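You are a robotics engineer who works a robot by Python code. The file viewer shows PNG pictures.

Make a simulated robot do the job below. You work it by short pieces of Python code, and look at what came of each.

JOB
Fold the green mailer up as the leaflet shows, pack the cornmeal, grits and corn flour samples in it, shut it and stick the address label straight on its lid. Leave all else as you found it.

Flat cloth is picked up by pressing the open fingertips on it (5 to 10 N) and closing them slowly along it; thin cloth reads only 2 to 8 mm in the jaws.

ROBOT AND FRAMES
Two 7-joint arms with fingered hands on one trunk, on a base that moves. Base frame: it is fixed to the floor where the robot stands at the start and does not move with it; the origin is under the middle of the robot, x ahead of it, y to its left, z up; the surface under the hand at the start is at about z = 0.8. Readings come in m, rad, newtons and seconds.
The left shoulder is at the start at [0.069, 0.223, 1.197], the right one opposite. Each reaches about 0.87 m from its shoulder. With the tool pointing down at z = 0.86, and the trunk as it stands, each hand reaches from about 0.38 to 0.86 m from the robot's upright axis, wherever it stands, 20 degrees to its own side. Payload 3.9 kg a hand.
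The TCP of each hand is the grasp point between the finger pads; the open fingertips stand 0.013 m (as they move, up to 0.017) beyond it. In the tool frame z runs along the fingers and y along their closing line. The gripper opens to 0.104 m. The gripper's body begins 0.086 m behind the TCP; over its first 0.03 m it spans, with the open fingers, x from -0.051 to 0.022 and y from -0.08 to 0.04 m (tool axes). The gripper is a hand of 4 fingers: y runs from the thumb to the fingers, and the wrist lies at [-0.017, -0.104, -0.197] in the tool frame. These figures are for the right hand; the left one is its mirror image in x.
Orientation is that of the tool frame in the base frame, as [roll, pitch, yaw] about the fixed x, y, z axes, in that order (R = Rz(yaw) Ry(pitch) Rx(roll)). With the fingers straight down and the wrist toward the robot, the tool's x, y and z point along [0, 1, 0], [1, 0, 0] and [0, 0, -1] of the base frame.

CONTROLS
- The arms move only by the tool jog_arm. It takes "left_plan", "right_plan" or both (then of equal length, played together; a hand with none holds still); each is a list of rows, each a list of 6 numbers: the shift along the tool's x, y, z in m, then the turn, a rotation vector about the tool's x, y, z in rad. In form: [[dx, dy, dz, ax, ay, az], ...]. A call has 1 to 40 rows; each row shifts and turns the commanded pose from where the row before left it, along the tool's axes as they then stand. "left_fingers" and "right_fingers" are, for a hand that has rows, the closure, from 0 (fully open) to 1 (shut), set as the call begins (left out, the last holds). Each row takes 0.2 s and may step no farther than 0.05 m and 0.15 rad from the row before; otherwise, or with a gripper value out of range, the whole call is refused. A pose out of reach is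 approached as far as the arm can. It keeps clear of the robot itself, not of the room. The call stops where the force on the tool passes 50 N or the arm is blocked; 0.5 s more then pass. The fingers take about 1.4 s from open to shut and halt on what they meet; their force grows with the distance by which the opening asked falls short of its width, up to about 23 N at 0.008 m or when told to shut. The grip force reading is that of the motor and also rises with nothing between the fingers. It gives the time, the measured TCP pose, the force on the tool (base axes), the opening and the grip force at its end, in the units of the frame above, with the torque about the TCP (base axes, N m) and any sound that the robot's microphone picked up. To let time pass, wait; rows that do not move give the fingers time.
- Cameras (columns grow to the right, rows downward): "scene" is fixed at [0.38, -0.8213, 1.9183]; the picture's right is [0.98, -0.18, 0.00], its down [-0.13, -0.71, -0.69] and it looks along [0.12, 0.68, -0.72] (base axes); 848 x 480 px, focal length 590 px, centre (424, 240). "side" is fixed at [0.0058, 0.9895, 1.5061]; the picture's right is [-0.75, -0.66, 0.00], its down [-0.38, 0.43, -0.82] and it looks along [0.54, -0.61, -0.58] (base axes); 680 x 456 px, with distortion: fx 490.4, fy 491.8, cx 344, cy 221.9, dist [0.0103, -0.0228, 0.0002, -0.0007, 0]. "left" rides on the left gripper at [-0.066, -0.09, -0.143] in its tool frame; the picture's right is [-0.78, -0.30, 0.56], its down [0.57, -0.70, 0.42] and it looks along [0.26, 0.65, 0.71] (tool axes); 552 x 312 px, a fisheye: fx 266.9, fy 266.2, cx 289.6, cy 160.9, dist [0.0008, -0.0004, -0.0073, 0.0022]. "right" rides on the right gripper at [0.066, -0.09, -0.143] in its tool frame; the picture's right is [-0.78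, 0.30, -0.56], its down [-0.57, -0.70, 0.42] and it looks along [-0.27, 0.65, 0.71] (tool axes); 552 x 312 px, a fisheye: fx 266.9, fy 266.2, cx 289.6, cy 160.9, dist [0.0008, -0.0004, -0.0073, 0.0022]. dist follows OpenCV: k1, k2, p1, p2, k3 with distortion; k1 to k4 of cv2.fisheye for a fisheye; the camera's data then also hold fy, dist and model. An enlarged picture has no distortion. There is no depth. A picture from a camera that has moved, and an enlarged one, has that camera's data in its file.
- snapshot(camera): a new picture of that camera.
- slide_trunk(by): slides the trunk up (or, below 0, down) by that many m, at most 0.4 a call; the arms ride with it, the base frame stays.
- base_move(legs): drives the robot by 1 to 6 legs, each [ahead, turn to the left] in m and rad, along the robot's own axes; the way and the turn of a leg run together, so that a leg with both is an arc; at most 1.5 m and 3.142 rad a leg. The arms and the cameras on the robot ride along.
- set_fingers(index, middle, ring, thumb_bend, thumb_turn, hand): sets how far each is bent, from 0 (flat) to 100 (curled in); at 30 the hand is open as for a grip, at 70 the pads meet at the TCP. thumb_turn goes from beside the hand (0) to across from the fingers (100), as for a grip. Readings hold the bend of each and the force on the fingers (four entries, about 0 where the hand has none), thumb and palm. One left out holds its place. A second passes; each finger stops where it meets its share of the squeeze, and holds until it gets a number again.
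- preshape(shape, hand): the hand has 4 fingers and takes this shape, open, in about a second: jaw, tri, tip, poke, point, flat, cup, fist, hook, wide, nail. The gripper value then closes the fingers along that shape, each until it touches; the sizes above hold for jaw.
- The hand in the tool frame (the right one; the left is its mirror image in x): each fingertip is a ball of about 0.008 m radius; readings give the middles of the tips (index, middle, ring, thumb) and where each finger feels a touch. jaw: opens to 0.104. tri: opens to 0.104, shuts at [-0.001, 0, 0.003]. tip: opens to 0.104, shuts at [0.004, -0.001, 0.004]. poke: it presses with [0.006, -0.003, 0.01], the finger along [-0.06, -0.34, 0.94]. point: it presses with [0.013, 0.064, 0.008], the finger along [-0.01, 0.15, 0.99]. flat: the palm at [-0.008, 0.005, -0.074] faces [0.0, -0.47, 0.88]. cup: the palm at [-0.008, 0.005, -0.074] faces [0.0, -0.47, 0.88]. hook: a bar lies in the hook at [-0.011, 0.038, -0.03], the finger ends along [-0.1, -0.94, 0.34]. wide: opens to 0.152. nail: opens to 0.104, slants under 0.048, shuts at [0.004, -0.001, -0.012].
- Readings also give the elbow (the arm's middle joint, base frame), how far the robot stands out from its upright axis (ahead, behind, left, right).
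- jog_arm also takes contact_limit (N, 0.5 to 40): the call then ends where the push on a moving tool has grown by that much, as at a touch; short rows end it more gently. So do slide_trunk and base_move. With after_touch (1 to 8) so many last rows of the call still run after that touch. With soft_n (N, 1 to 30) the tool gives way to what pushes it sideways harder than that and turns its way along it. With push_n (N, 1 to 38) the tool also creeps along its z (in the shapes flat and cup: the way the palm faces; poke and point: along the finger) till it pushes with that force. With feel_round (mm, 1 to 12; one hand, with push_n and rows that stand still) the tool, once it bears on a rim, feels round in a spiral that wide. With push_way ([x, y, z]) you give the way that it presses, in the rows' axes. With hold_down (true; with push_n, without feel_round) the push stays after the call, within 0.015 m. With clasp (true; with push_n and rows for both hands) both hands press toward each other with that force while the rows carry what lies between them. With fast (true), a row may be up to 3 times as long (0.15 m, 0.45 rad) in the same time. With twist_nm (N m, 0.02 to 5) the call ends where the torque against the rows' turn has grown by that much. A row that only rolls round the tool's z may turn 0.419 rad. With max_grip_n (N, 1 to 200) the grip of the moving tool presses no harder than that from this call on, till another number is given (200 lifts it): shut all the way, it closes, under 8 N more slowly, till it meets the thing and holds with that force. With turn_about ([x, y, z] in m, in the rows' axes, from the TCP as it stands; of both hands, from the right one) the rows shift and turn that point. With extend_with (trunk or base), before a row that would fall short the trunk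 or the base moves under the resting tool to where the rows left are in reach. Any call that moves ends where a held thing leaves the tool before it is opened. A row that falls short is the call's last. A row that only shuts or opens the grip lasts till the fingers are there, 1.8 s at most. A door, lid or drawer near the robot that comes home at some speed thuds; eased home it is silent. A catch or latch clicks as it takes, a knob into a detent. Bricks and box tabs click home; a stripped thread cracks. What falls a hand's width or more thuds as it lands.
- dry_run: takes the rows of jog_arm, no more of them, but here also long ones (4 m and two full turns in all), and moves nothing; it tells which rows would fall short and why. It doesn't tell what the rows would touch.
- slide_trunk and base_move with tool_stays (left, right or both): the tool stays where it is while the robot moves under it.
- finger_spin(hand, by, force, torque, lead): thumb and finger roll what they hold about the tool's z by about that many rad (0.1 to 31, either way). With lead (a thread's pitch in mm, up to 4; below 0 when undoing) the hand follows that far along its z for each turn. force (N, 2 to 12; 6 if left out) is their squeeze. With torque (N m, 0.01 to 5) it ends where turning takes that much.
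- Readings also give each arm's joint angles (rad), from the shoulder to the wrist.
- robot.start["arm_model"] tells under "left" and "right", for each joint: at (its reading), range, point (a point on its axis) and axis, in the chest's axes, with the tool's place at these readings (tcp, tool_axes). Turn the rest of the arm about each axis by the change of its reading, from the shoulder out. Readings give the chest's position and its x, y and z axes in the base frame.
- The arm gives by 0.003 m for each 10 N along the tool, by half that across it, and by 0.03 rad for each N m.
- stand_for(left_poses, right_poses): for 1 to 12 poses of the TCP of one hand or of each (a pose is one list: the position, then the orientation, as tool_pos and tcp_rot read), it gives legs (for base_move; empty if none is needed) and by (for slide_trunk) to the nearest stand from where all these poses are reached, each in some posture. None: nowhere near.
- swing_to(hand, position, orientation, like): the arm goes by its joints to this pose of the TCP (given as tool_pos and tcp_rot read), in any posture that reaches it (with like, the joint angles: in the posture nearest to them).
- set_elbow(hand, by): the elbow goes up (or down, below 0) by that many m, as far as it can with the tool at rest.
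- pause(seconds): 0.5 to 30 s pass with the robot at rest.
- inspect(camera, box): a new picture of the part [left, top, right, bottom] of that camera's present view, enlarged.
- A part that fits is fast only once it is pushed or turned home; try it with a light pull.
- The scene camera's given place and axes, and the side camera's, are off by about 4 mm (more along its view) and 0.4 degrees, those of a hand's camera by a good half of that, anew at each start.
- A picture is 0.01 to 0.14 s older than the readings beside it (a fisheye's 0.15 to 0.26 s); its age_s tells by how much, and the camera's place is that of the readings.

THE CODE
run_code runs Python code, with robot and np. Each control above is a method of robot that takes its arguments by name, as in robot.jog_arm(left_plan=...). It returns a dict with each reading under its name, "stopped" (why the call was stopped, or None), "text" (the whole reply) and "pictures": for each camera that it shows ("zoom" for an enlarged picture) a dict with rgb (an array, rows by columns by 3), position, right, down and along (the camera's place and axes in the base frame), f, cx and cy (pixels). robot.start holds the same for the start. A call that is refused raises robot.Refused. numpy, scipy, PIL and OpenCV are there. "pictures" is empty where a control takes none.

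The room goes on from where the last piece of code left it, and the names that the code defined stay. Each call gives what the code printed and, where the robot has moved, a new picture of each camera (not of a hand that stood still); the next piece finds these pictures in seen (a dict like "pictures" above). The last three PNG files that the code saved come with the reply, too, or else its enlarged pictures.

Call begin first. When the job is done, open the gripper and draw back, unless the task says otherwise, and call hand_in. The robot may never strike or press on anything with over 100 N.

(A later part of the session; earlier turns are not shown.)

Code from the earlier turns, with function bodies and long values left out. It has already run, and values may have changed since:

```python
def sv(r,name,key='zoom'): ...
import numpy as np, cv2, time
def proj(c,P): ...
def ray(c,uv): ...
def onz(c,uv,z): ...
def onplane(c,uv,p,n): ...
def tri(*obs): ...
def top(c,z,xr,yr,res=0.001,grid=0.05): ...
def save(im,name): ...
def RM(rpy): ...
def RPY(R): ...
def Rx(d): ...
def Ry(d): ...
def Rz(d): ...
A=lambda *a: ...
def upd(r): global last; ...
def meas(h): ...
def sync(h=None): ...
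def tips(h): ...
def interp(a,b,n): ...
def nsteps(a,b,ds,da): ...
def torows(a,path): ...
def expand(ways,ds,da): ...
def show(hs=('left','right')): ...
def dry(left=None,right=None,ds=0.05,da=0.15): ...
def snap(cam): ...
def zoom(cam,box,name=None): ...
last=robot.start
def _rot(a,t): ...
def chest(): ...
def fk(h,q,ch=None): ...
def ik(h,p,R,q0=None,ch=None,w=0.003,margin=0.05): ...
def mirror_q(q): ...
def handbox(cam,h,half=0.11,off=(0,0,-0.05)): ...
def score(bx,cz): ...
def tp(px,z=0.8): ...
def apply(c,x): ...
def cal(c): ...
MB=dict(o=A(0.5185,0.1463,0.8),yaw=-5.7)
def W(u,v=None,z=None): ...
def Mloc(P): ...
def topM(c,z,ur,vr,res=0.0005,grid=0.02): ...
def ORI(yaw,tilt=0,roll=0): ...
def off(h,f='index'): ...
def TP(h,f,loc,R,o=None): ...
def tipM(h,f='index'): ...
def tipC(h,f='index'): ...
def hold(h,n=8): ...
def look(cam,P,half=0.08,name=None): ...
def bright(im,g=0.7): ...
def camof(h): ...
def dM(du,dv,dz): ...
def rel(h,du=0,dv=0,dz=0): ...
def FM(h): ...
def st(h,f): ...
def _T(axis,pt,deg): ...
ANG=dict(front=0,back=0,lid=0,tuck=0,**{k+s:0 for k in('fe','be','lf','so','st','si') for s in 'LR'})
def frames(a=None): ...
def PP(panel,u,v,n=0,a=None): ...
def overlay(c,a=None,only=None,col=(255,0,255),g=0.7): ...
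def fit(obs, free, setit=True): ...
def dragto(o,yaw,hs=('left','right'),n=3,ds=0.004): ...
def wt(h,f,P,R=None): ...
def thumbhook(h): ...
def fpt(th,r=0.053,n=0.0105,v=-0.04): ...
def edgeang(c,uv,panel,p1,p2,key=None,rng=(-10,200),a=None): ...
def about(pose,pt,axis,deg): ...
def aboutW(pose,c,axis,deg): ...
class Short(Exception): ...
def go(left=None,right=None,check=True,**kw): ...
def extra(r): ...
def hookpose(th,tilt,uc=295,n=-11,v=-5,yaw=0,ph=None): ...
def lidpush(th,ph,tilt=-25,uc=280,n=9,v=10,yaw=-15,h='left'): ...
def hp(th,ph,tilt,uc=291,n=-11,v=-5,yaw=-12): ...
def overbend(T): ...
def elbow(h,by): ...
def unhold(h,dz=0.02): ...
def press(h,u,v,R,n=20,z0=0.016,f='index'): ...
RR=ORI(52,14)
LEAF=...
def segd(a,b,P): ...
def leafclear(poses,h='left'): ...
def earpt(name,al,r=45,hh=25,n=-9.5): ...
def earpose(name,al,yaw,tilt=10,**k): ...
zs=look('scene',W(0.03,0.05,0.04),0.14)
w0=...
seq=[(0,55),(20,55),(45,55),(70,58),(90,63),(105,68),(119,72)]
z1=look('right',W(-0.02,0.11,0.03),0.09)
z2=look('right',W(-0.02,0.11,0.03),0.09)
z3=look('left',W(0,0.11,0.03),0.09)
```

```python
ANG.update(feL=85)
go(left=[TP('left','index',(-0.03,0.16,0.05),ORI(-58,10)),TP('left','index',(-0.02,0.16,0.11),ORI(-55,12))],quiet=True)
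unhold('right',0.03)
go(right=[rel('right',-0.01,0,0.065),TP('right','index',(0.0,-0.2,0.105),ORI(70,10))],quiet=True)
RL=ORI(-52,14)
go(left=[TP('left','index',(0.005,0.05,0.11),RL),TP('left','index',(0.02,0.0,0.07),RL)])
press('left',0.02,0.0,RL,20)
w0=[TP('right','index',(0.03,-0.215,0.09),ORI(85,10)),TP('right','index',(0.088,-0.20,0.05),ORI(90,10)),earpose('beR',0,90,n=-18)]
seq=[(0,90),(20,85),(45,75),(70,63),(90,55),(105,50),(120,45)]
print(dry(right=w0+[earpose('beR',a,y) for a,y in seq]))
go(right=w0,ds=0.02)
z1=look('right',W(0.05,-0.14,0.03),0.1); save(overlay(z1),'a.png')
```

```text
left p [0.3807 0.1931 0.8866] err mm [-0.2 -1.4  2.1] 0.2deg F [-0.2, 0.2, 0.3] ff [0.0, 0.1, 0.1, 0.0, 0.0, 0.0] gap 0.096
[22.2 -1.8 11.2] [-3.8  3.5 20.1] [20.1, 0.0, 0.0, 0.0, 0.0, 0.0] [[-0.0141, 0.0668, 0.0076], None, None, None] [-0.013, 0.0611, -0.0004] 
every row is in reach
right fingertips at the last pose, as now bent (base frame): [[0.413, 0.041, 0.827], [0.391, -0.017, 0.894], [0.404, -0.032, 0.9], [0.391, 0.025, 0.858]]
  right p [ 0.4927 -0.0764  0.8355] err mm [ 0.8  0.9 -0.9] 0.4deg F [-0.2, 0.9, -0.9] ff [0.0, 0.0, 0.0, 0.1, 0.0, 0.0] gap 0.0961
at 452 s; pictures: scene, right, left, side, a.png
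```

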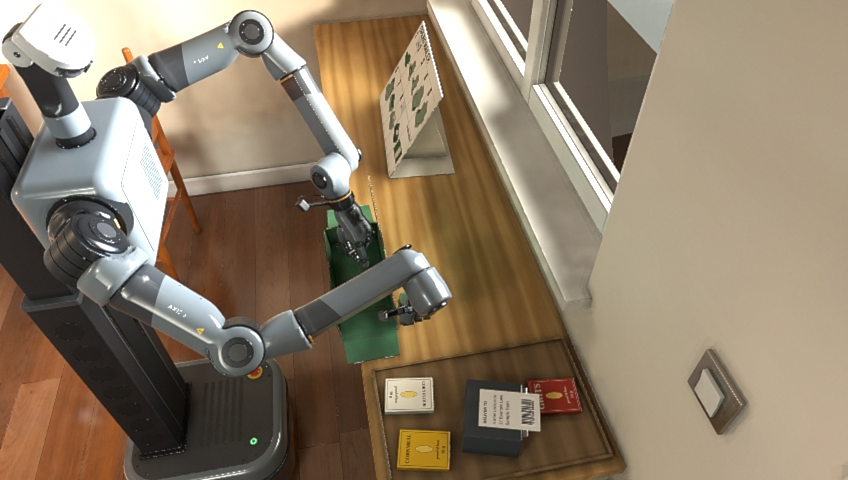

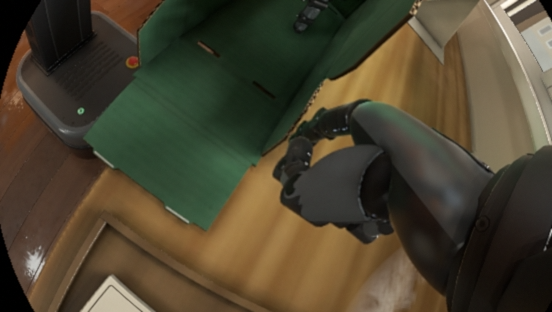

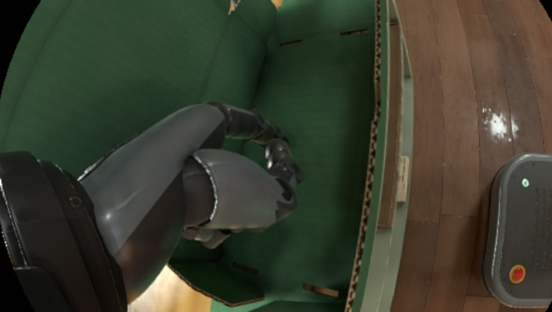

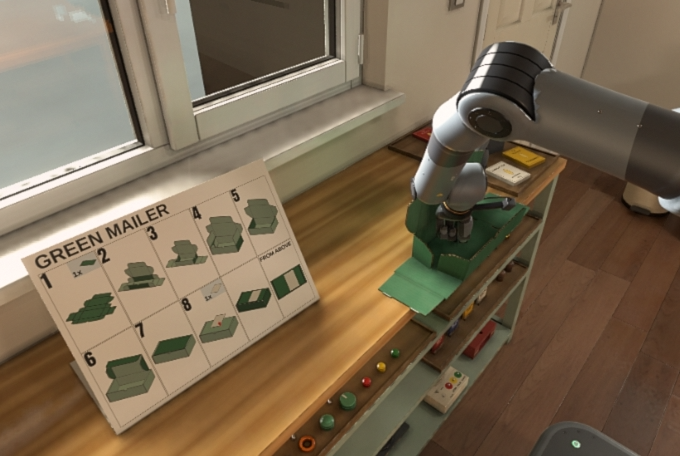

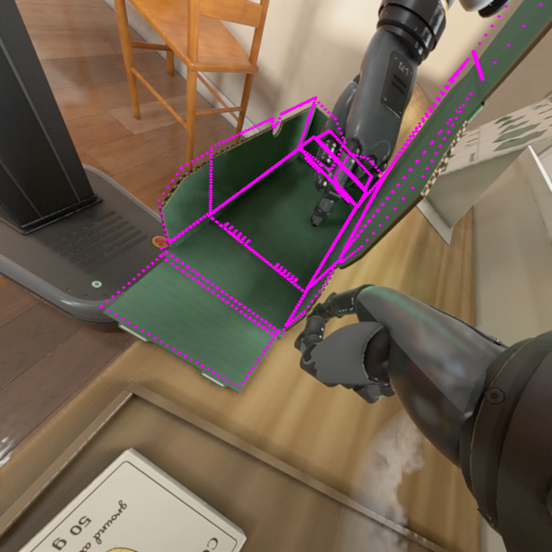

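```python
MB['o']=A(0.391,0.138,0.8); MB['yaw']=1.9
for a_,y_ in seq:
    go(right=earpose('beR',a_,y_),ds=0.005,da=0.05,quiet=True,hold=1,free=False); print(a_,end=' '); st('right','index')
go(right=[earpose('beR',a_,y_) for a_,y_ in [(105,50),(90,55),(75,60),(60,65)]],ds=0.006,da=0.06,quiet=True,hold=2,free=False); st('right','index')
z2=look('left',W(0.04,-0.11,0.03),0.09); save(overlay(z2,dict(beR=85)),'a.png')
w0=[TP('right','index',(0.02,-0.20,0.05),ORI(60,10)),TP('right','index',(-0.09,-0.20,0.05),ORI(55,10)),earpose('feR',0,55,n=-18)]
seq=[(0,55),(20,55),(45,55),(70,58),(90,63),(105,68),(119,72)]
print(dry(right=w0+[earpose('feR',a,y) for a,y in seq]))
go(right=w0,ds=0.02)
for a_,y_ in seq:
    go(right=earpose('feR',a_,y_),ds=0.005,da=0.05,quiet=True,hold=1,free=False); print(a_,end=' '); st('right','index')
go(right=[earpose('feR',a_,y_) for a_,y_ in [(105,68),(90,63),(75,60),(60,58)]],ds=0.006,da=0.06,quiet=True,hold=2,free=False); st('right','index')
z2=look('left',W(0.0,-0.11,0.03),0.09); save(overlay(z2,dict(feR=85,beR=85)),'b.png')
```

```text
0 [  74.7 -155.9   25.6] [-0.9  0.7 -0.1] [0.0, 0.1, 0.0, 0.1, 0.1, 0.0] None [0.0131, 0.0624, -0.0006] 
20 [  57.2 -158.1   24.5] [ 0.5 -1.2 -0.4] [1.3, 0.0, 0.0, 0.1, 0.0, 0.0] [[0.0204, 0.063, -0.0166], None, None, None] [0.0136, 0.0625, 0.0004] 
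45 [  40.4 -150.3   28. ] [ 1.7 -1.1  0.8] [1.3, 0.0, 0.0, 0.1, 0.0, 0.0] [[0.0201, 0.066, -0.016], None, None, None] [0.0134, 0.0636, -0.0013] 
70 [  25.7 -137.5   27. ] [ 0.8 -1.3 -1. ] [0.9, 0.1, 0.0, 0.1, 0.0, 0.0] [[0.0179, 0.0699, -0.0017], None, None, None] [0.0134, 0.0635, 0.0] 
90 [  20.1 -123.    28.3] [ 0.2 -1.  -0.2] [1.0, 0.0, 0.0, 0.0, 0.1, 0.0] [[0.0172, 0.0689, -0.0172], None, None, None] [0.0134, 0.0635, 0.0] 
105 [  19.6 -109.    27.2] [-0.8 -0.7  0.5] [0.8, 0.0, 0.0, 0.1, 0.0, 0.1] [[0.0154, 0.0681, -0.0169], None, None, None] [0.0134, 0.0635, 0.0] 
120 [ 20.6 -99.2  26.4] [-0.  -0.5  0.2] [1.0, 0.1, 0.0, 0.1, 0.0, 0.0] [[0.0137, 0.0691, -0.0179], None, None, None] [0.0133, 0.0624, 0.0003] 
[  31.1 -143.    26. ] [ 1.   0.5 -0.1] [0.0, 0.0, 0.1, 0.1, 0.1, 0.1] None [0.0124, 0.0625, 0.0005] 
every row is in reach
right fingertips at the last pose, as now bent (base frame): [[0.37, 0.039, 0.831], [0.377, -0.024, 0.899], [0.395, -0.032, 0.905], [0.358, 0.014, 0.863]]
  right p [ 0.2892 -0.0798  0.8354] err mm [ 0.9  0.7 -0.4] 0.3deg F [-0.3, -0.1, 0.6] ff [0.0, 0.1, 0.1, 0.0, 0.1, 0.0] gap 0.0
0 [ -77.6 -158.1   25.4] [-1.  -0.1 -0.5] [0.1, 0.0, 0.0, 0.0, 0.1, 0.0] None [0.0124, 0.0625, 0.0005] 
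20 [ -64.  -158.4   27.7] [-1.2 -0.3 -0.7] [1.2, 0.0, 0.0, 0.1, 0.0, 0.1] [[0.0071, 0.0657, -0.0174], None, None, None] [0.0132, 0.0613, 0.0] 
45 [ -40.  -148.2   28.5] [-1.  -0.7 -0.9] [1.0, 0.0, 0.1, 0.1, 0.1, 0.0] [[0.0087, 0.0728, -0.0028], None, None, None] [0.013, 0.0647, 0.0007] 
70 [ -29.4 -138.1   32.4] [-1.5 -0.6 -0.6] [0.8, 0.0, 0.1, 0.0, 0.1, 0.1] [[0.0151, 0.0684, -0.0173], None, None, None] [0.0128, 0.0638, -0.0002] 
90 [ -24.  -121.7   31.3] [ 0.2 -1.2  0.4] [0.7, 0.1, 0.1, 0.1, 0.0, 0.0] [[0.0183, 0.0678, -0.0171], None, None, None] [0.0128, 0.0638, -0.0002] 
105 [ -22.6 -112.    30.8] [ 0.8 -0.6 -0.1] [0.7, 0.0, 0.0, 0.0, 0.0, 0.0] [[0.0186, 0.0658, -0.0159], None, None, None] [0.0127, 0.0613, 0.0015] 
119 [-23.4 -97.   31.8] [ 0.  -1.9  0.6] [0.9, 0.0, 0.0, 0.0, 0.1, 0.1] [[0.0179, 0.07, -0.0029], None, None, None] [0.0136, 0.0632, 0.0002] 
[ -32.9 -143.    28.6] [-0.  -0.5 -0.9] [0.1, 0.0, 0.1, 0.0, 0.0, 0.0] None [0.0136, 0.0632, 0.0002]
at 481 s; pictures: scene, right, left, side, a.png, b.png
```

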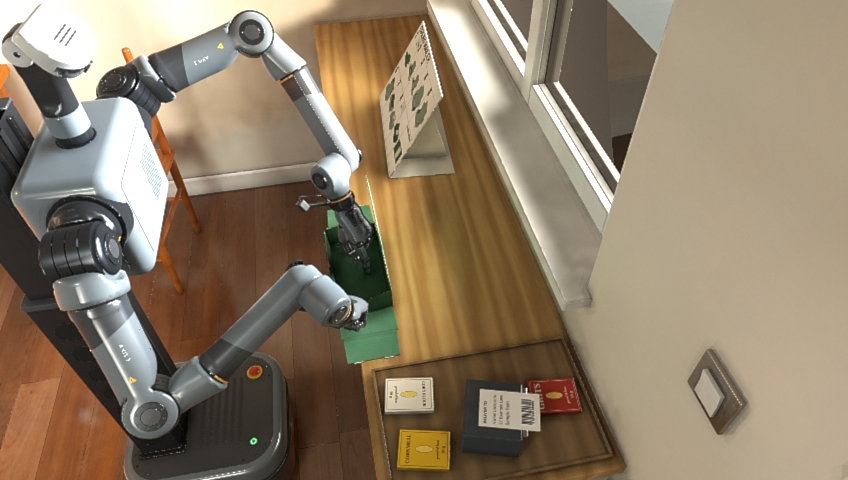

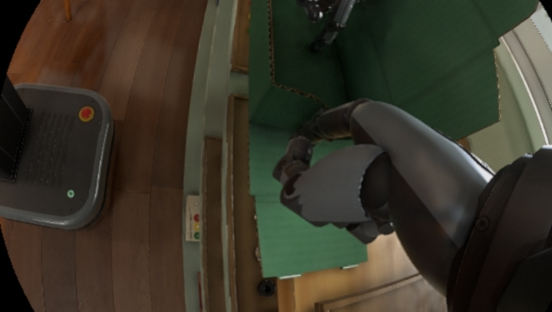

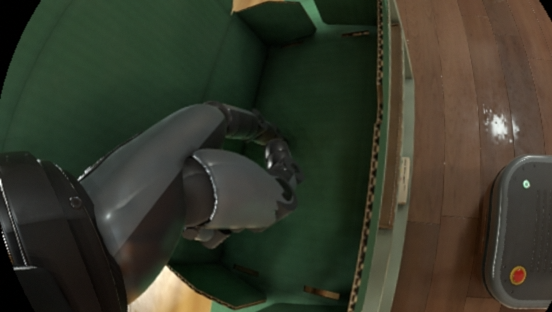

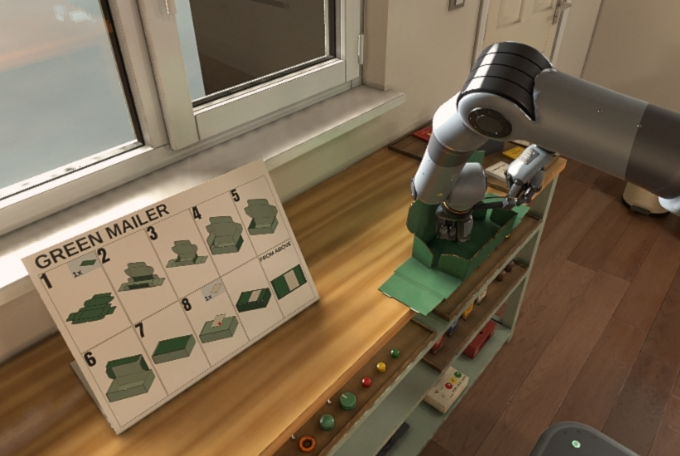

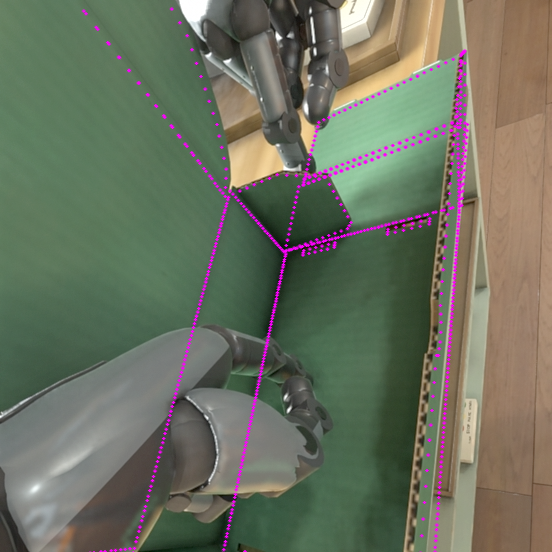

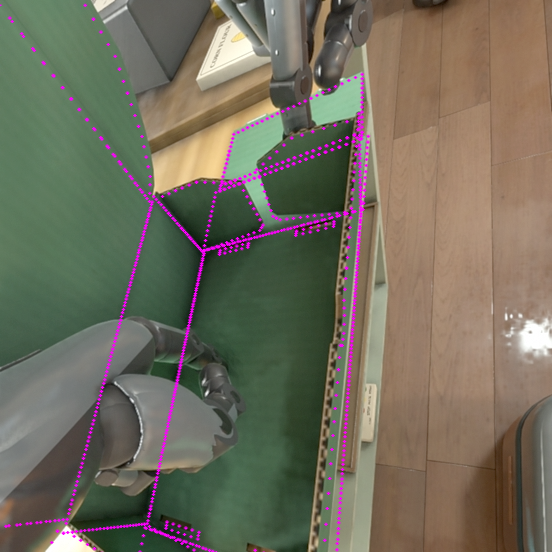

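```python
ANG.update(feR=85,beR=85,front=87)
go(right=[TP('right','index',(-0.03,-0.16,0.05),ORI(58,10)),TP('right','index',(-0.02,-0.17,0.12),ORI(55,5))],quiet=True)
unhold('left',0.02)
RL=ORI(-52,14)
go(left=TP('left','index',(0.015,0.04,0.03),RL),quiet=True)
press('left',0.015,0.04,RL,20)
kw=dict(yaw=40,v=-70,tilt=-15,h='right',uc=275)
go(right=lidpush(100,10,**kw))
go(right=[lidpush(th,ph,**kw) for th,ph in ((90,7),(82,4),(77,2),(73,0))],ds=0.008,hold=2,free=False)
go(right=[lidpush(th,ph,**kw) for th,ph in ((85,5),(100,10))],ds=0.01,quiet=True)
go(right=(W(-0.06,-0.27,0.13),ORI(70,-10)))
ANG.update(back=83,lid=7)
zs=look('scene',W(0.03,0,0.08),0.2); save(overlay(zs),'a.png')
```

```text
[14.5 40.7 11.6] [-2.7  6.3 20.4] [19.9, 0.1, 0.0, 0.0, 0.0, 0.1] [[-0.0152, 0.0672, 0.0057], None, None, None] [-0.0128, 0.0613, -0.0012] 
  right p [0.3507 0.0182 0.9836] err mm [-0.7  1.3  0.5] 0.2deg F [0.5, 0.3, -0.6] ff [0.1, 0.1, 0.0, 0.0, 0.1, 0.0] gap 0.0
  right p [0.4747 0.0205 0.9887] err mm [ 0.5 -0.5 -0.8] 0.2deg F [-1.0, 0.0, 0.0] ff [0.3, 0.1, 0.0, 0.0, 0.0, 0.1] gap 0.0961
  right p [ 0.3395 -0.1342  0.9303] err mm [-0.5 -0.4  0.3] 0.2deg F [-0.8, 0.5, 0.7] ff [0.0, 0.0, 0.1, 0.0, 0.0, 0.0] gap 0.0961
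at 500 s; pictures: scene, right, left, side, a.png
```

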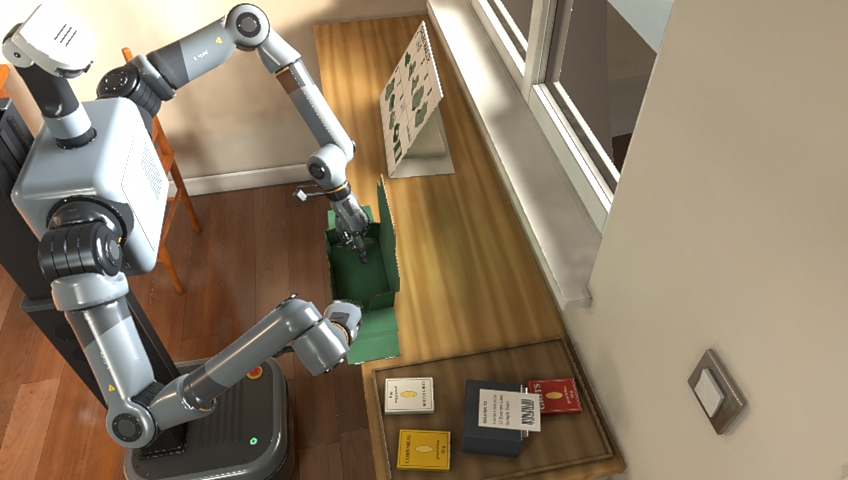

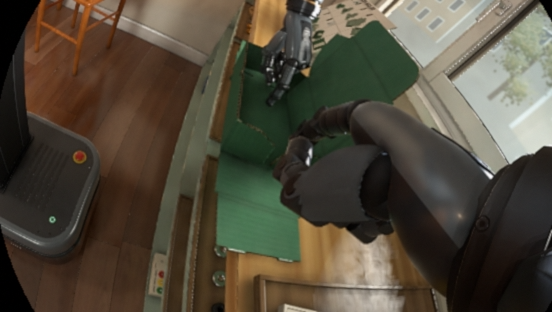

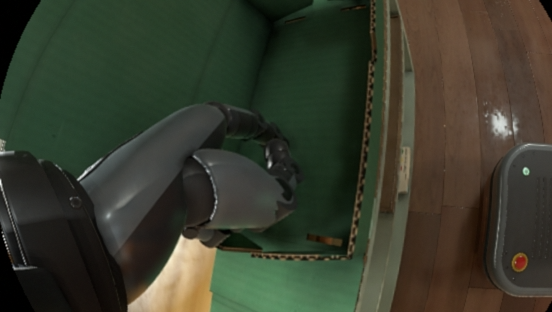

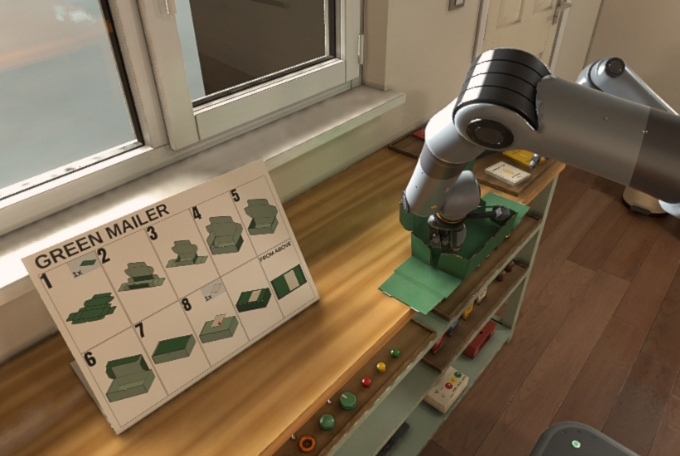

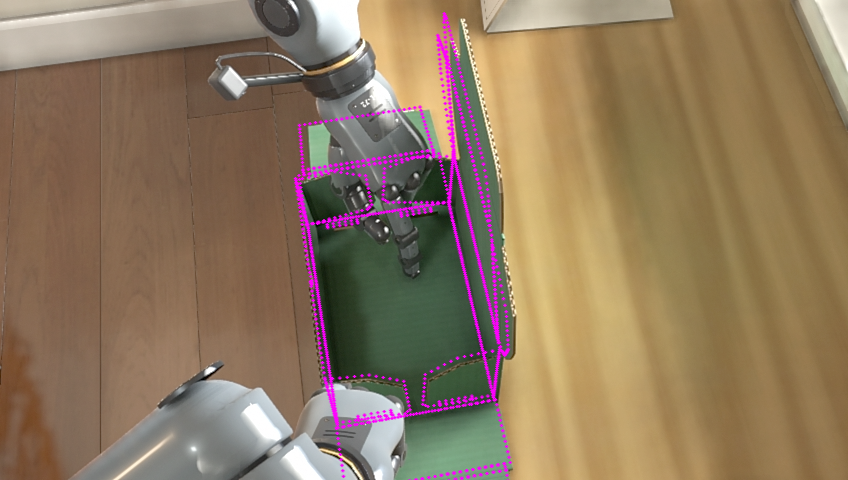

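```python
thumbhook('right')
def dots(im,c,P,col=(255,255,0)):
    for u in np.atleast_2d(proj(cal(c),np.asarray(P))): cv2.circle(im,(int(round(u[0])),int(round(u[1]))),3,col,1)
    return im
zr=look('right',W(0.0,-0.17,0.0),0.11); save(dots(overlay(zr),zr,tips('left')),'a.png')
zs=look('scene',W(0.0,0.0,0.02),0.19); save(dots(overlay(zs,only=['base','siL','siR','soL','soR']),zs,tips('left')),'b.png')
zd=look('side',W(0.0,0.15,0.02),0.1); save(overlay(zd),'c.png')
```

```text
right [[0.007, -0.0114, -0.0418], [-0.0112, -0.0068, -0.0559], [-0.0303, -0.0098, -0.0608], [0.0, -0.0291, -0.012]]
at 506 s; pictures: scene, right, side, a.png, b.png, c.png
```

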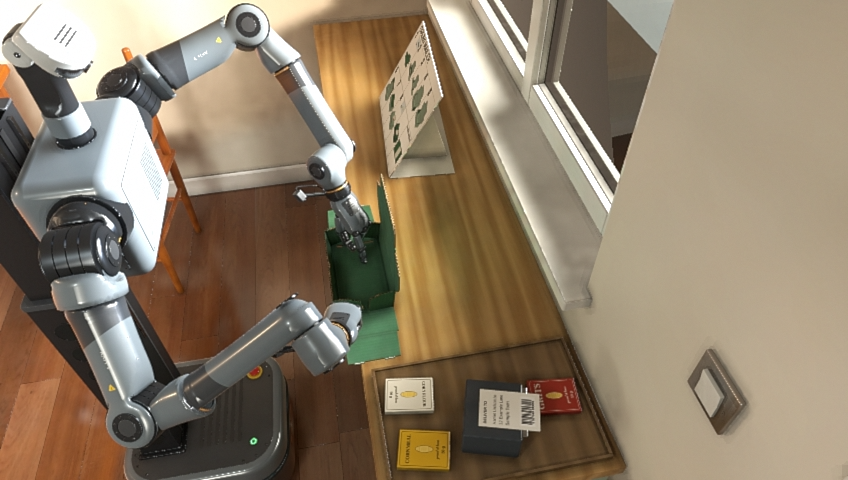

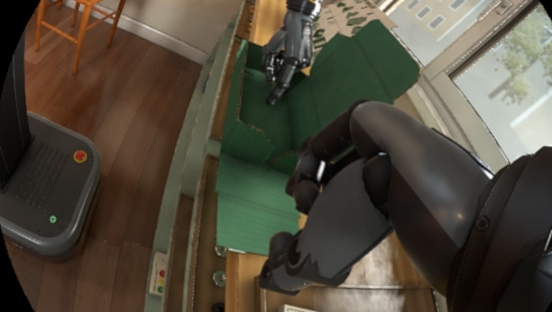

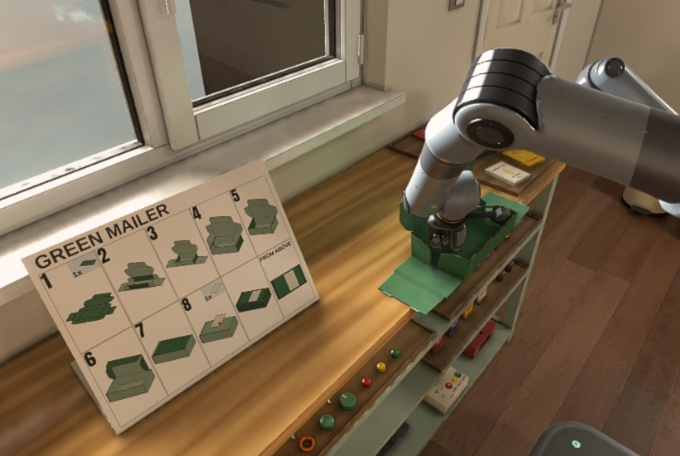

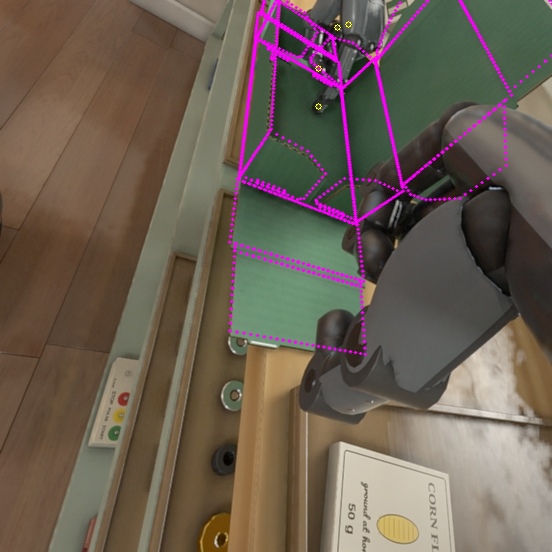

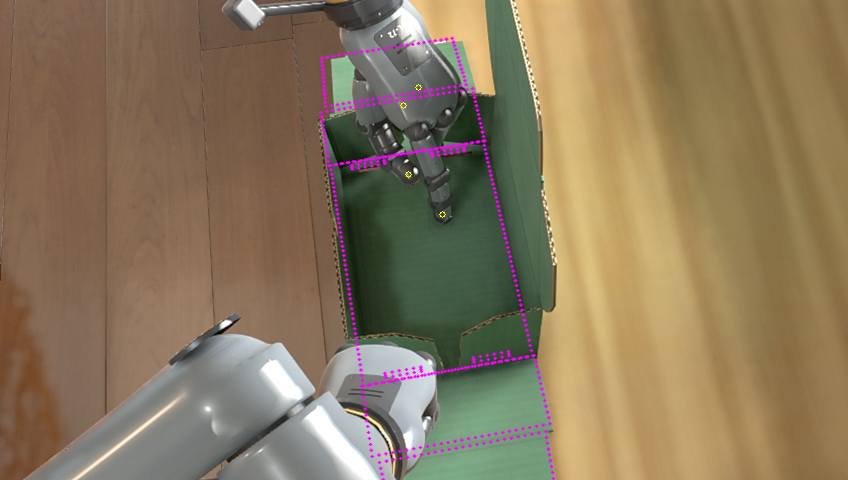

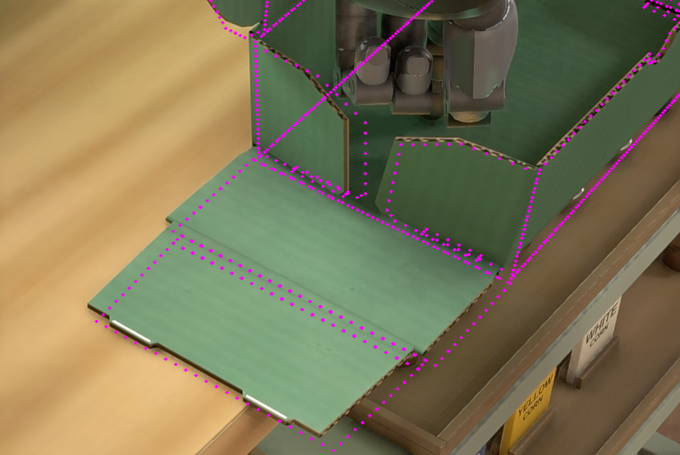

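```python
fit([(zd,(88,304),'siL',58,247),(zd,(321,433),'siL',-58,247),(zd,(166,218),'soL',65.5,179.5),(zs,(331,59),'siL',-58,247),(zs,(463,41),'siL',58,247),(zr,(229,334),'siR',-58,-247),(zs,(553,430),'soR',65.5,-179.5)],['x','y','yaw'])
fit([(zd,(346,120),'beL',109,172.5),(zd,(396,138),'feL',-109,172.5),(zd,(537,166),'front',-127,112.5),(zd,(253,33),'back',127.5,112.5),(zs,(461,331),'beR',109,-172.5),(zs,(434,339),'feR',-109,-172.5),(zs,(543,309),'back',127.5,-112.5),(zs,(346,338),'front',-127,-112.5),(zs,(542,180),'lid',252,-105.5)],['front','back','lid','beL','feL','beR','feR'])
print(last['right_fingertips'], 'table edge at u=',Mloc(A(0.367,-0.11,0.8))[0])
```

```text
fit {'x': 395.5, 'y': 133.3, 'yaw': 0.9} res mm [0.2 0.8 0.5 0.4 0.7 1.1 0.4]
fit {'front': 83.0, 'back': 83.6, 'lid': 3.7, 'beL': 76.1, 'feL': 78.9, 'beR': 86.7, 'feR': 83.3} res mm [0.1 0.4 1.2 1.6 0.5 0.6 3.5 1.4 0.9]
[[0.007, -0.0114, -0.0418], [-0.0112, -0.0068, -0.0559], [-0.0303, -0.0098, -0.0608], [0.0, -0.0291, -0.012]] table edge at u= -0.03224919385711869
at 506 s; pictures: none, as the robot has not moved
```

```python
def sidept(s,so,e1,e2,u=-5,r=238,n=-10.5):
    g=1 if s=='L' else -1
    return PP('si'+s,u,g*r,n,a={'so'+s:so,'st'+s:e1,'si'+s:e2})
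def sidepose(s,so,e1,e2,yaw,tilt,f='thumb',**k):
    h='left' if s=='L' else 'right'
    return TP(h,f,sidept(s,so,e1,e2,**k),ORI(-yaw if s=='L' else yaw,tilt))
R0=ORI(70,-15)
go(right=TP('right','thumb',(-0.075,-0.265,0.05),R0),quiet=True); print(last['right_fingertips'])
go(right=[TP('right','thumb',(-0.075,-0.265,-0.011),R0),TP('right','thumb',(-0.049,-0.237,-0.011),R0)],ds=0.008); st('right','thumb')
for so,e,u,yw in ((4,2,-48,70),(10,4,-47,72),(18,7,-30,80),(28,10,-8,86),(42,11,-8,88)):
    go(right=sidepose('R',so,e,e,yw,-15,u=u),ds=0.005,quiet=True,hold=1,free=False); print(so,end=' '); st('right','thumb')
zs=look('scene',W(0.0,-0.1,0.04),0.15); save(overlay(zs,dict(soR=42,stR=11,siR=11)),'a.png')
zl=look('left',W(0.0,-0.15,0.05),0.11); save(overlay(zl,dict(soR=42,stR=11,siR=11)),'b.png')
```

```text
[[0.0076, -0.0071, -0.0549], [-0.0112, -0.0068, -0.0559], [-0.0303, -0.0098, -0.0608], [0.0, -0.0291, -0.012]]
  right p [ 0.3602 -0.0752  0.7839] err mm [-0.2 -0.3 -1. ] 0.4deg F [0.1, -0.3, 0.0] ff [0.1, 0.0, 0.0, 0.0, 0.0, 0.0] gap 0.035
[ -49.1 -237.3  -12. ] [ 0.1 -0.3  0. ] [0.1, 0.0, 0.0, 0.0, 0.0, 0.0] None [0.0, -0.0291, -0.012] 
4 [ -47.7 -239.5    3.7] [-0.8 -0.3  0.3] [0.1, 0.1, 0.1, 0.0, 0.1, 0.0] None [0.0, -0.0291, -0.012] 
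10 [ -46.5 -238.5   19.8] [-0.7 -0.3 -0.7] [0.0, 0.0, 0.0, 0.0, 0.8, 0.1] [None, None, None, [0.0011, -0.0254, -0.02]] [0.0, -0.0291, -0.012] 
18 [ -29.8 -233.8   42.3] [-0.1 -0.4 -0.6] [0.1, 0.1, 0.0, 0.0, 0.8, 0.1] [None, None, None, [0.0011, -0.0243, -0.0183]] [0.0005, -0.0305, -0.0131] 
28 [  -8.4 -220.1   66.2] [-0.7 -0.5 -0.9] [0.0, 0.1, 0.0, 0.0, 1.1, 0.0] [None, None, None, [0.0008, -0.0226, -0.0172]] [0.001, -0.0298, -0.0127] 
42 [  -6.8 -200.3   92.5] [-0.7 -1.2 -0.7] [0.1, 0.0, 0.1, 0.1, 0.8, 0.0] [None, None, None, [0.0014, -0.0226, -0.0144]] [0.0, -0.0295, -0.0131]
at 518 s; pictures: scene, right, side, a.png, b.png
```

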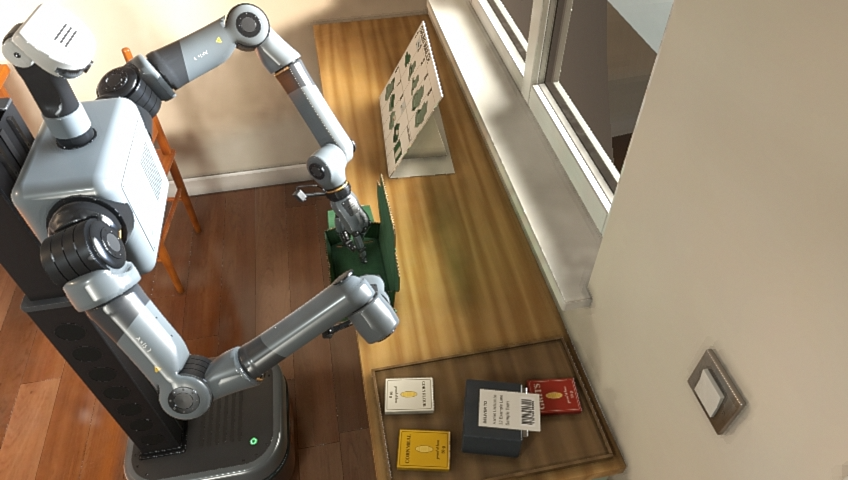

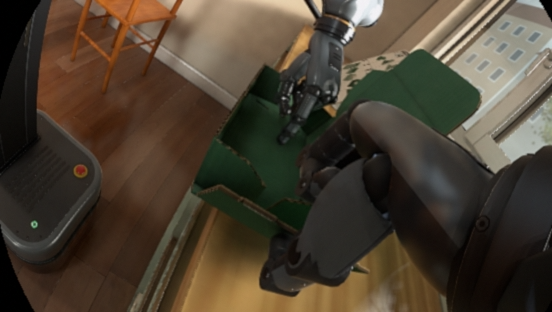

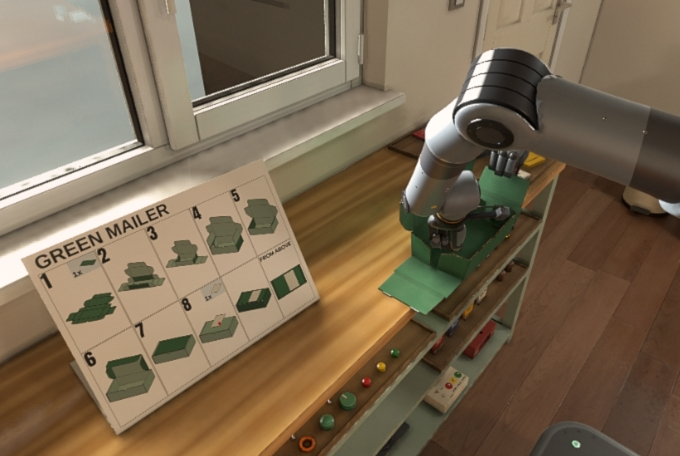

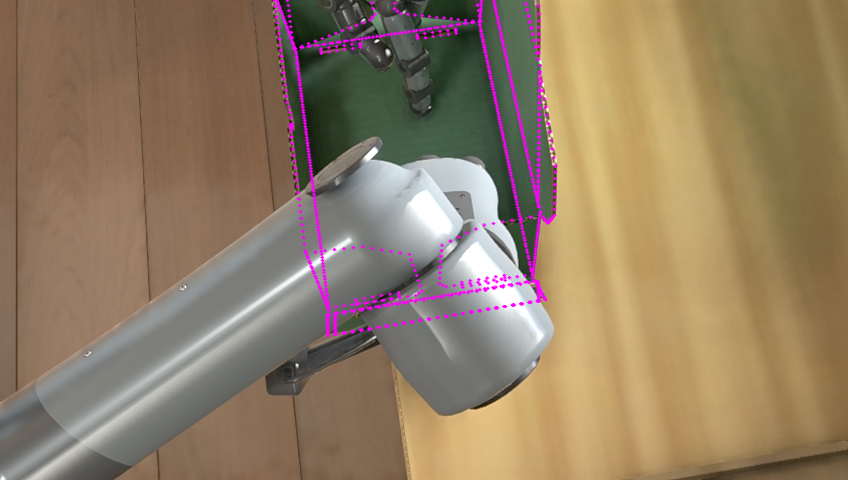

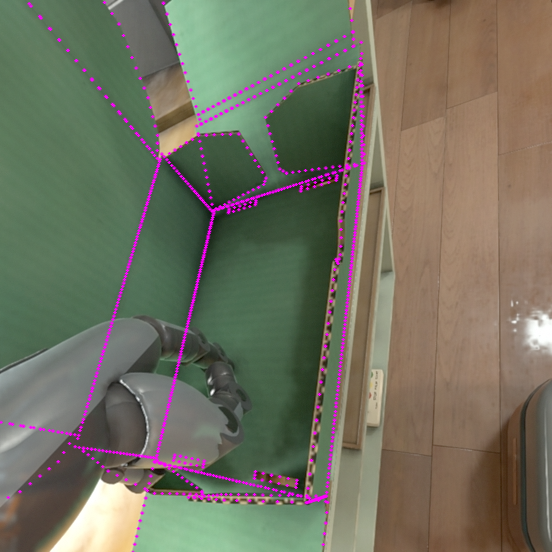

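```python
for so,e in ((55,11),(68,11),(80,11),(89,12),(90,20),(90,30)):
    go(right=sidepose('R',so,e,e,88,-15,u=-8,r=236),ds=0.005,quiet=True,hold=1,free=False); print(so,e,end=' '); st('right','thumb')
a_=dict(soR=90,stR=30,siR=30)
zr=look('right',W(-0.02,-0.11,0.06),0.08); save(overlay(zr,a_),'a.png')
zl=look('left',W(0.0,-0.11,0.06),0.09); save(overlay(zl,a_),'b.png')
```

```text
55 11 [  -8.3 -177.8  107.5] [ 0.5 -1.3  0.2] [0.0, 0.0, 0.0, 0.1, 1.0, 0.1] [None, None, None, [0.0002, -0.0219, -0.0129]] [0.0, -0.0295, -0.0131] 
68 11 [  -6.9 -152.4  117.6] [ 0.4 -1.2 -0.8] [0.0, 0.1, 0.0, 0.1, 0.8, 0.0] [None, None, None, [0.0, -0.022, -0.0105]] [0.0, -0.0295, -0.0131] 
80 11 [  -7.5 -128.3  123.7] [ 0.8 -0.6  0.6] [0.1, 0.0, 0.1, 0.0, 0.8, 0.1] [None, None, None, [-0.0055, -0.0231, -0.0056]] [0.0, -0.0295, -0.0131] 
89 12 [  -6.4 -108.2  122.2] [-0.2 -1.1  0. ] [0.0, 0.0, 0.0, 0.0, 1.4, 0.1] [None, None, None, [-0.0048, -0.0243, -0.0053]] [0.0, -0.0295, -0.0131] 
90 20 [ -7.4 -91.1 117.4] [-0.3 -1.5  0.9] [0.0, 0.0, 0.0, 0.0, 2.0, 0.1] [None, None, None, [0.003, -0.0255, -0.0041]] [0.0, -0.0295, -0.0131] 
90 30 [ -6.5 -74.8 106.2] [ 0.7 -2.8  0.7] [0.0, 0.0, 0.1, 0.0, 1.7, 0.1] [None, None, None, [0.0057, -0.0245, -0.0036]] [0.0, -0.0295, -0.0131]
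at 526 s; pictures: scene, right, side, a.png, b.png
```

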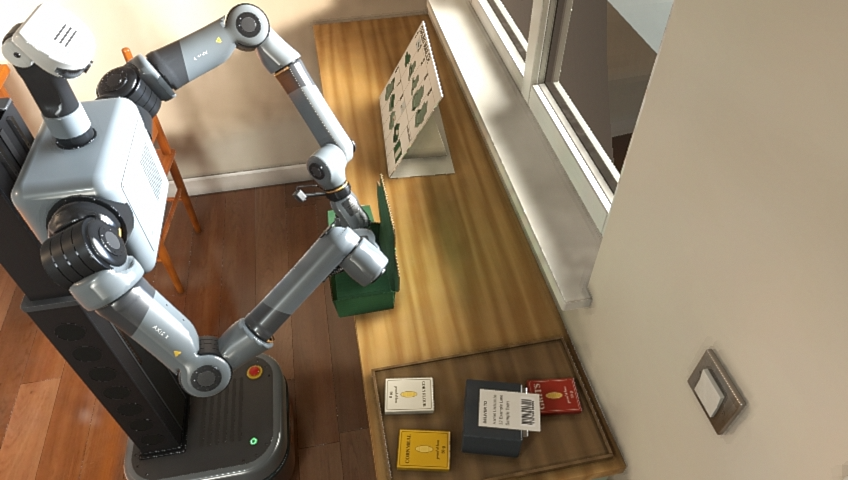

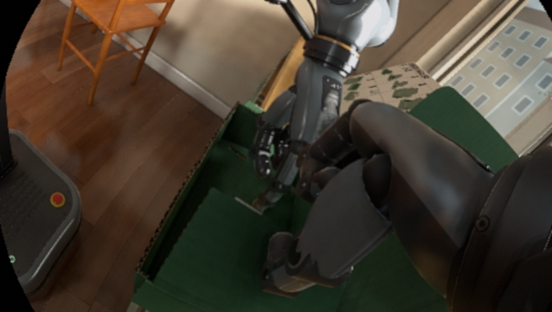

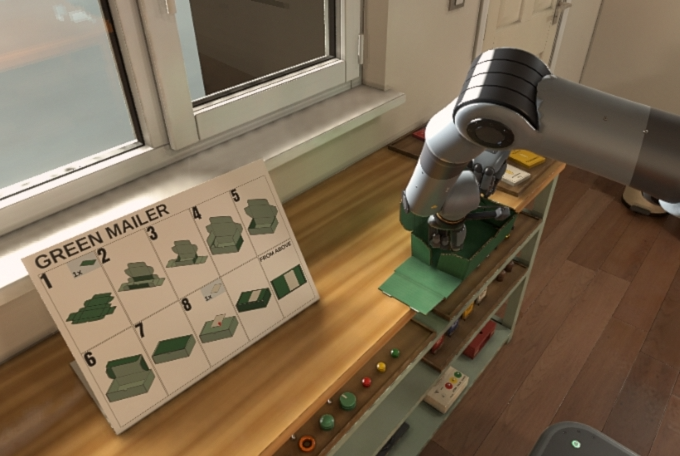

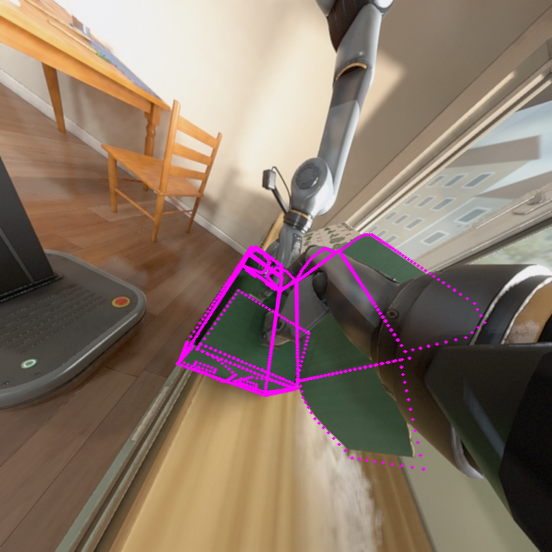

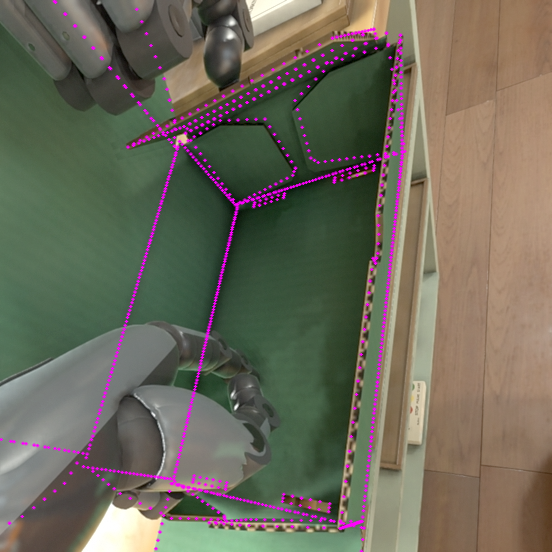

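```python
for e,tl in ((40,-8),(49,0),(57,10),(65,18)):
    go(right=sidepose('R',90,e,e,88,tl,u=-10,r=236),ds=0.005,da=0.05,quiet=True,hold=1,free=False); print(e,end=' '); st('right','thumb')
a_=dict(soR=90,stR=65,siR=65)
zl=look('left',W(0.0,-0.10,0.05),0.08); save(overlay(zl,a_),'a.png'); save(bright(zl['rgb']),'b.png')
zs=look('scene',W(-0.02,-0.11,0.04),0.07); save(overlay(zs,a_),'c.png')
```

```text
40 [ -8.8 -65.3  91.9] [-0.  -0.3  1.3] [0.1, 0.1, 0.0, 0.1, 1.6, 0.0] [None, None, None, [0.0062, -0.0236, -0.0047]] [-0.0005, -0.0293, -0.0135] 
49 [ -9.5 -61.5  74.2] [-0.4  0.   2.4] [0.0, 0.0, 0.1, 0.0, 1.8, 0.1] [None, None, None, [0.0019, -0.0297, -0.0052]] [-0.0004, -0.03, -0.0127] 
57 [ -9.5 -60.2  60.2] [-0.1  0.1  1.4] [0.0, 0.0, 0.0, 0.1, 1.8, 0.1] [None, None, None, [0.0038, -0.0313, -0.0053]] [0.0001, -0.029, -0.0131] 
65 [ -8.7 -64.1  46.4] [-0.9  2.3  3. ] [0.1, 0.2, 0.1, 0.0, 2.9, 0.0] [None, None, None, [-0.0042, -0.0526, -0.0115]] [0.0001, -0.029, -0.0131]
at 532 s; pictures: scene, right, left, side, a.png, b.png, c.png
```

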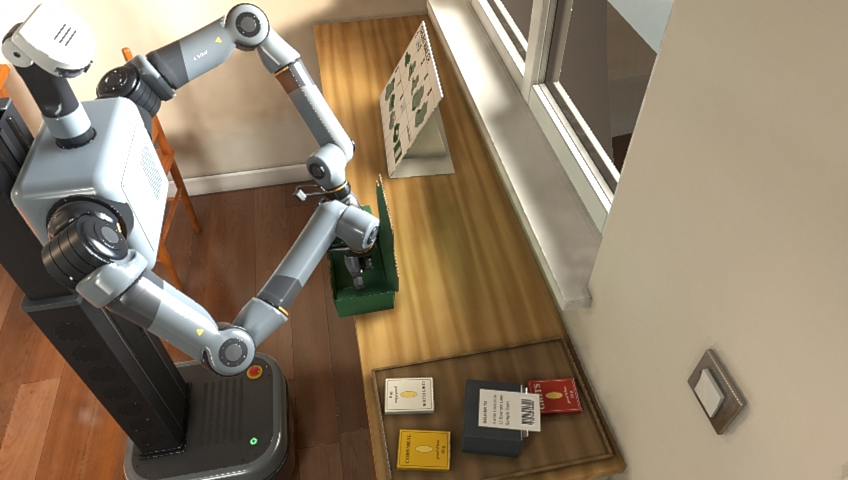

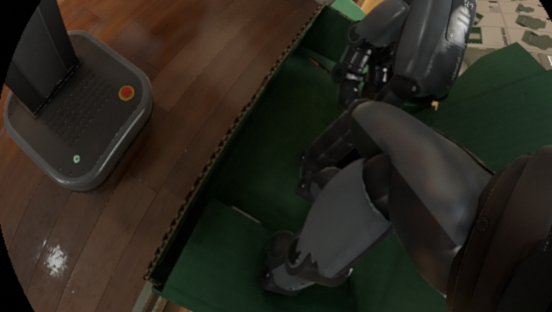

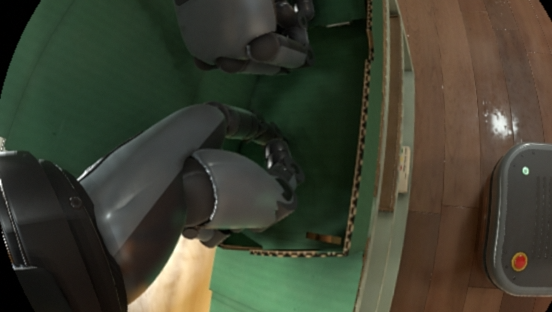

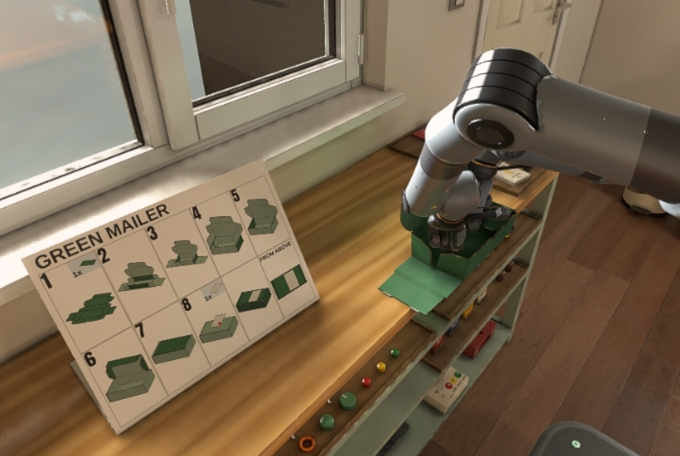

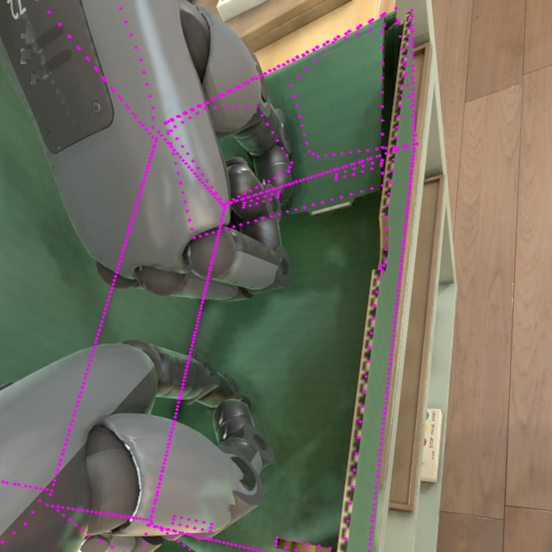

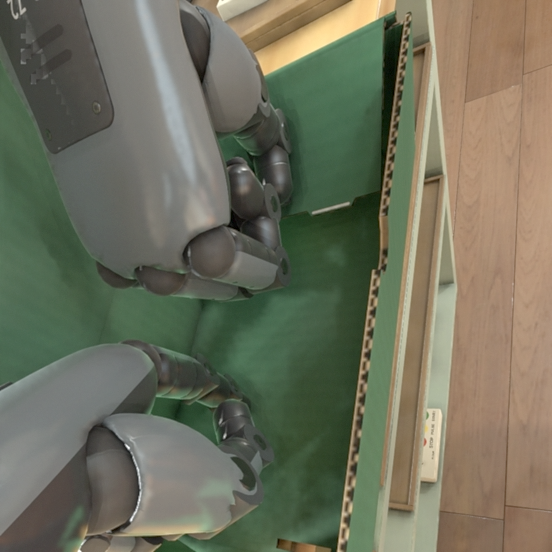

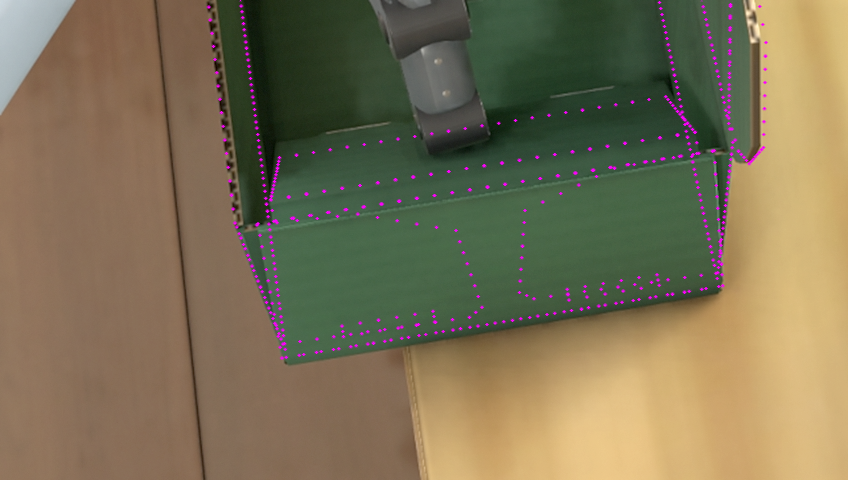

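```python
go(right=[sidepose('R',so,e,e,88,tl,u=-10,r=236) for so,e,tl in ((90,57,10),(88,48,0),(80,42,-5),(70,37,-10),(58,32,-12))],ds=0.006,da=0.06,quiet=True,hold=1,free=False); st('right','thumb')
go(right=rel('right',-0.01,-0.03,0.04),quiet=True)
upd(robot.preshape(shape='jaw',hand='right')); upd(robot.pause(seconds=1.0))
a_=dict(soR=60,stR=40,siR=40)
zl=look('left',W(0.0,-0.12,0.06),0.08); save(overlay(zl,a_),'a.png')
zr=look('right',W(-0.02,-0.12,0.05),0.06); save(overlay(zr,a_),'b.png')
zs=look('scene',W(-0.02,-0.12,0.04),0.07); save(overlay(zs,a_),'c.png')
```

```text
[  -8.8 -132.   110. ] [-1.2 -0.6 -0.1] [0.0, 0.0, 0.0, 0.0, 0.1, 0.0] None [0.0001, -0.0297, -0.0126]
at 540 s; pictures: scene, right, side, a.png, b.png, c.png
```

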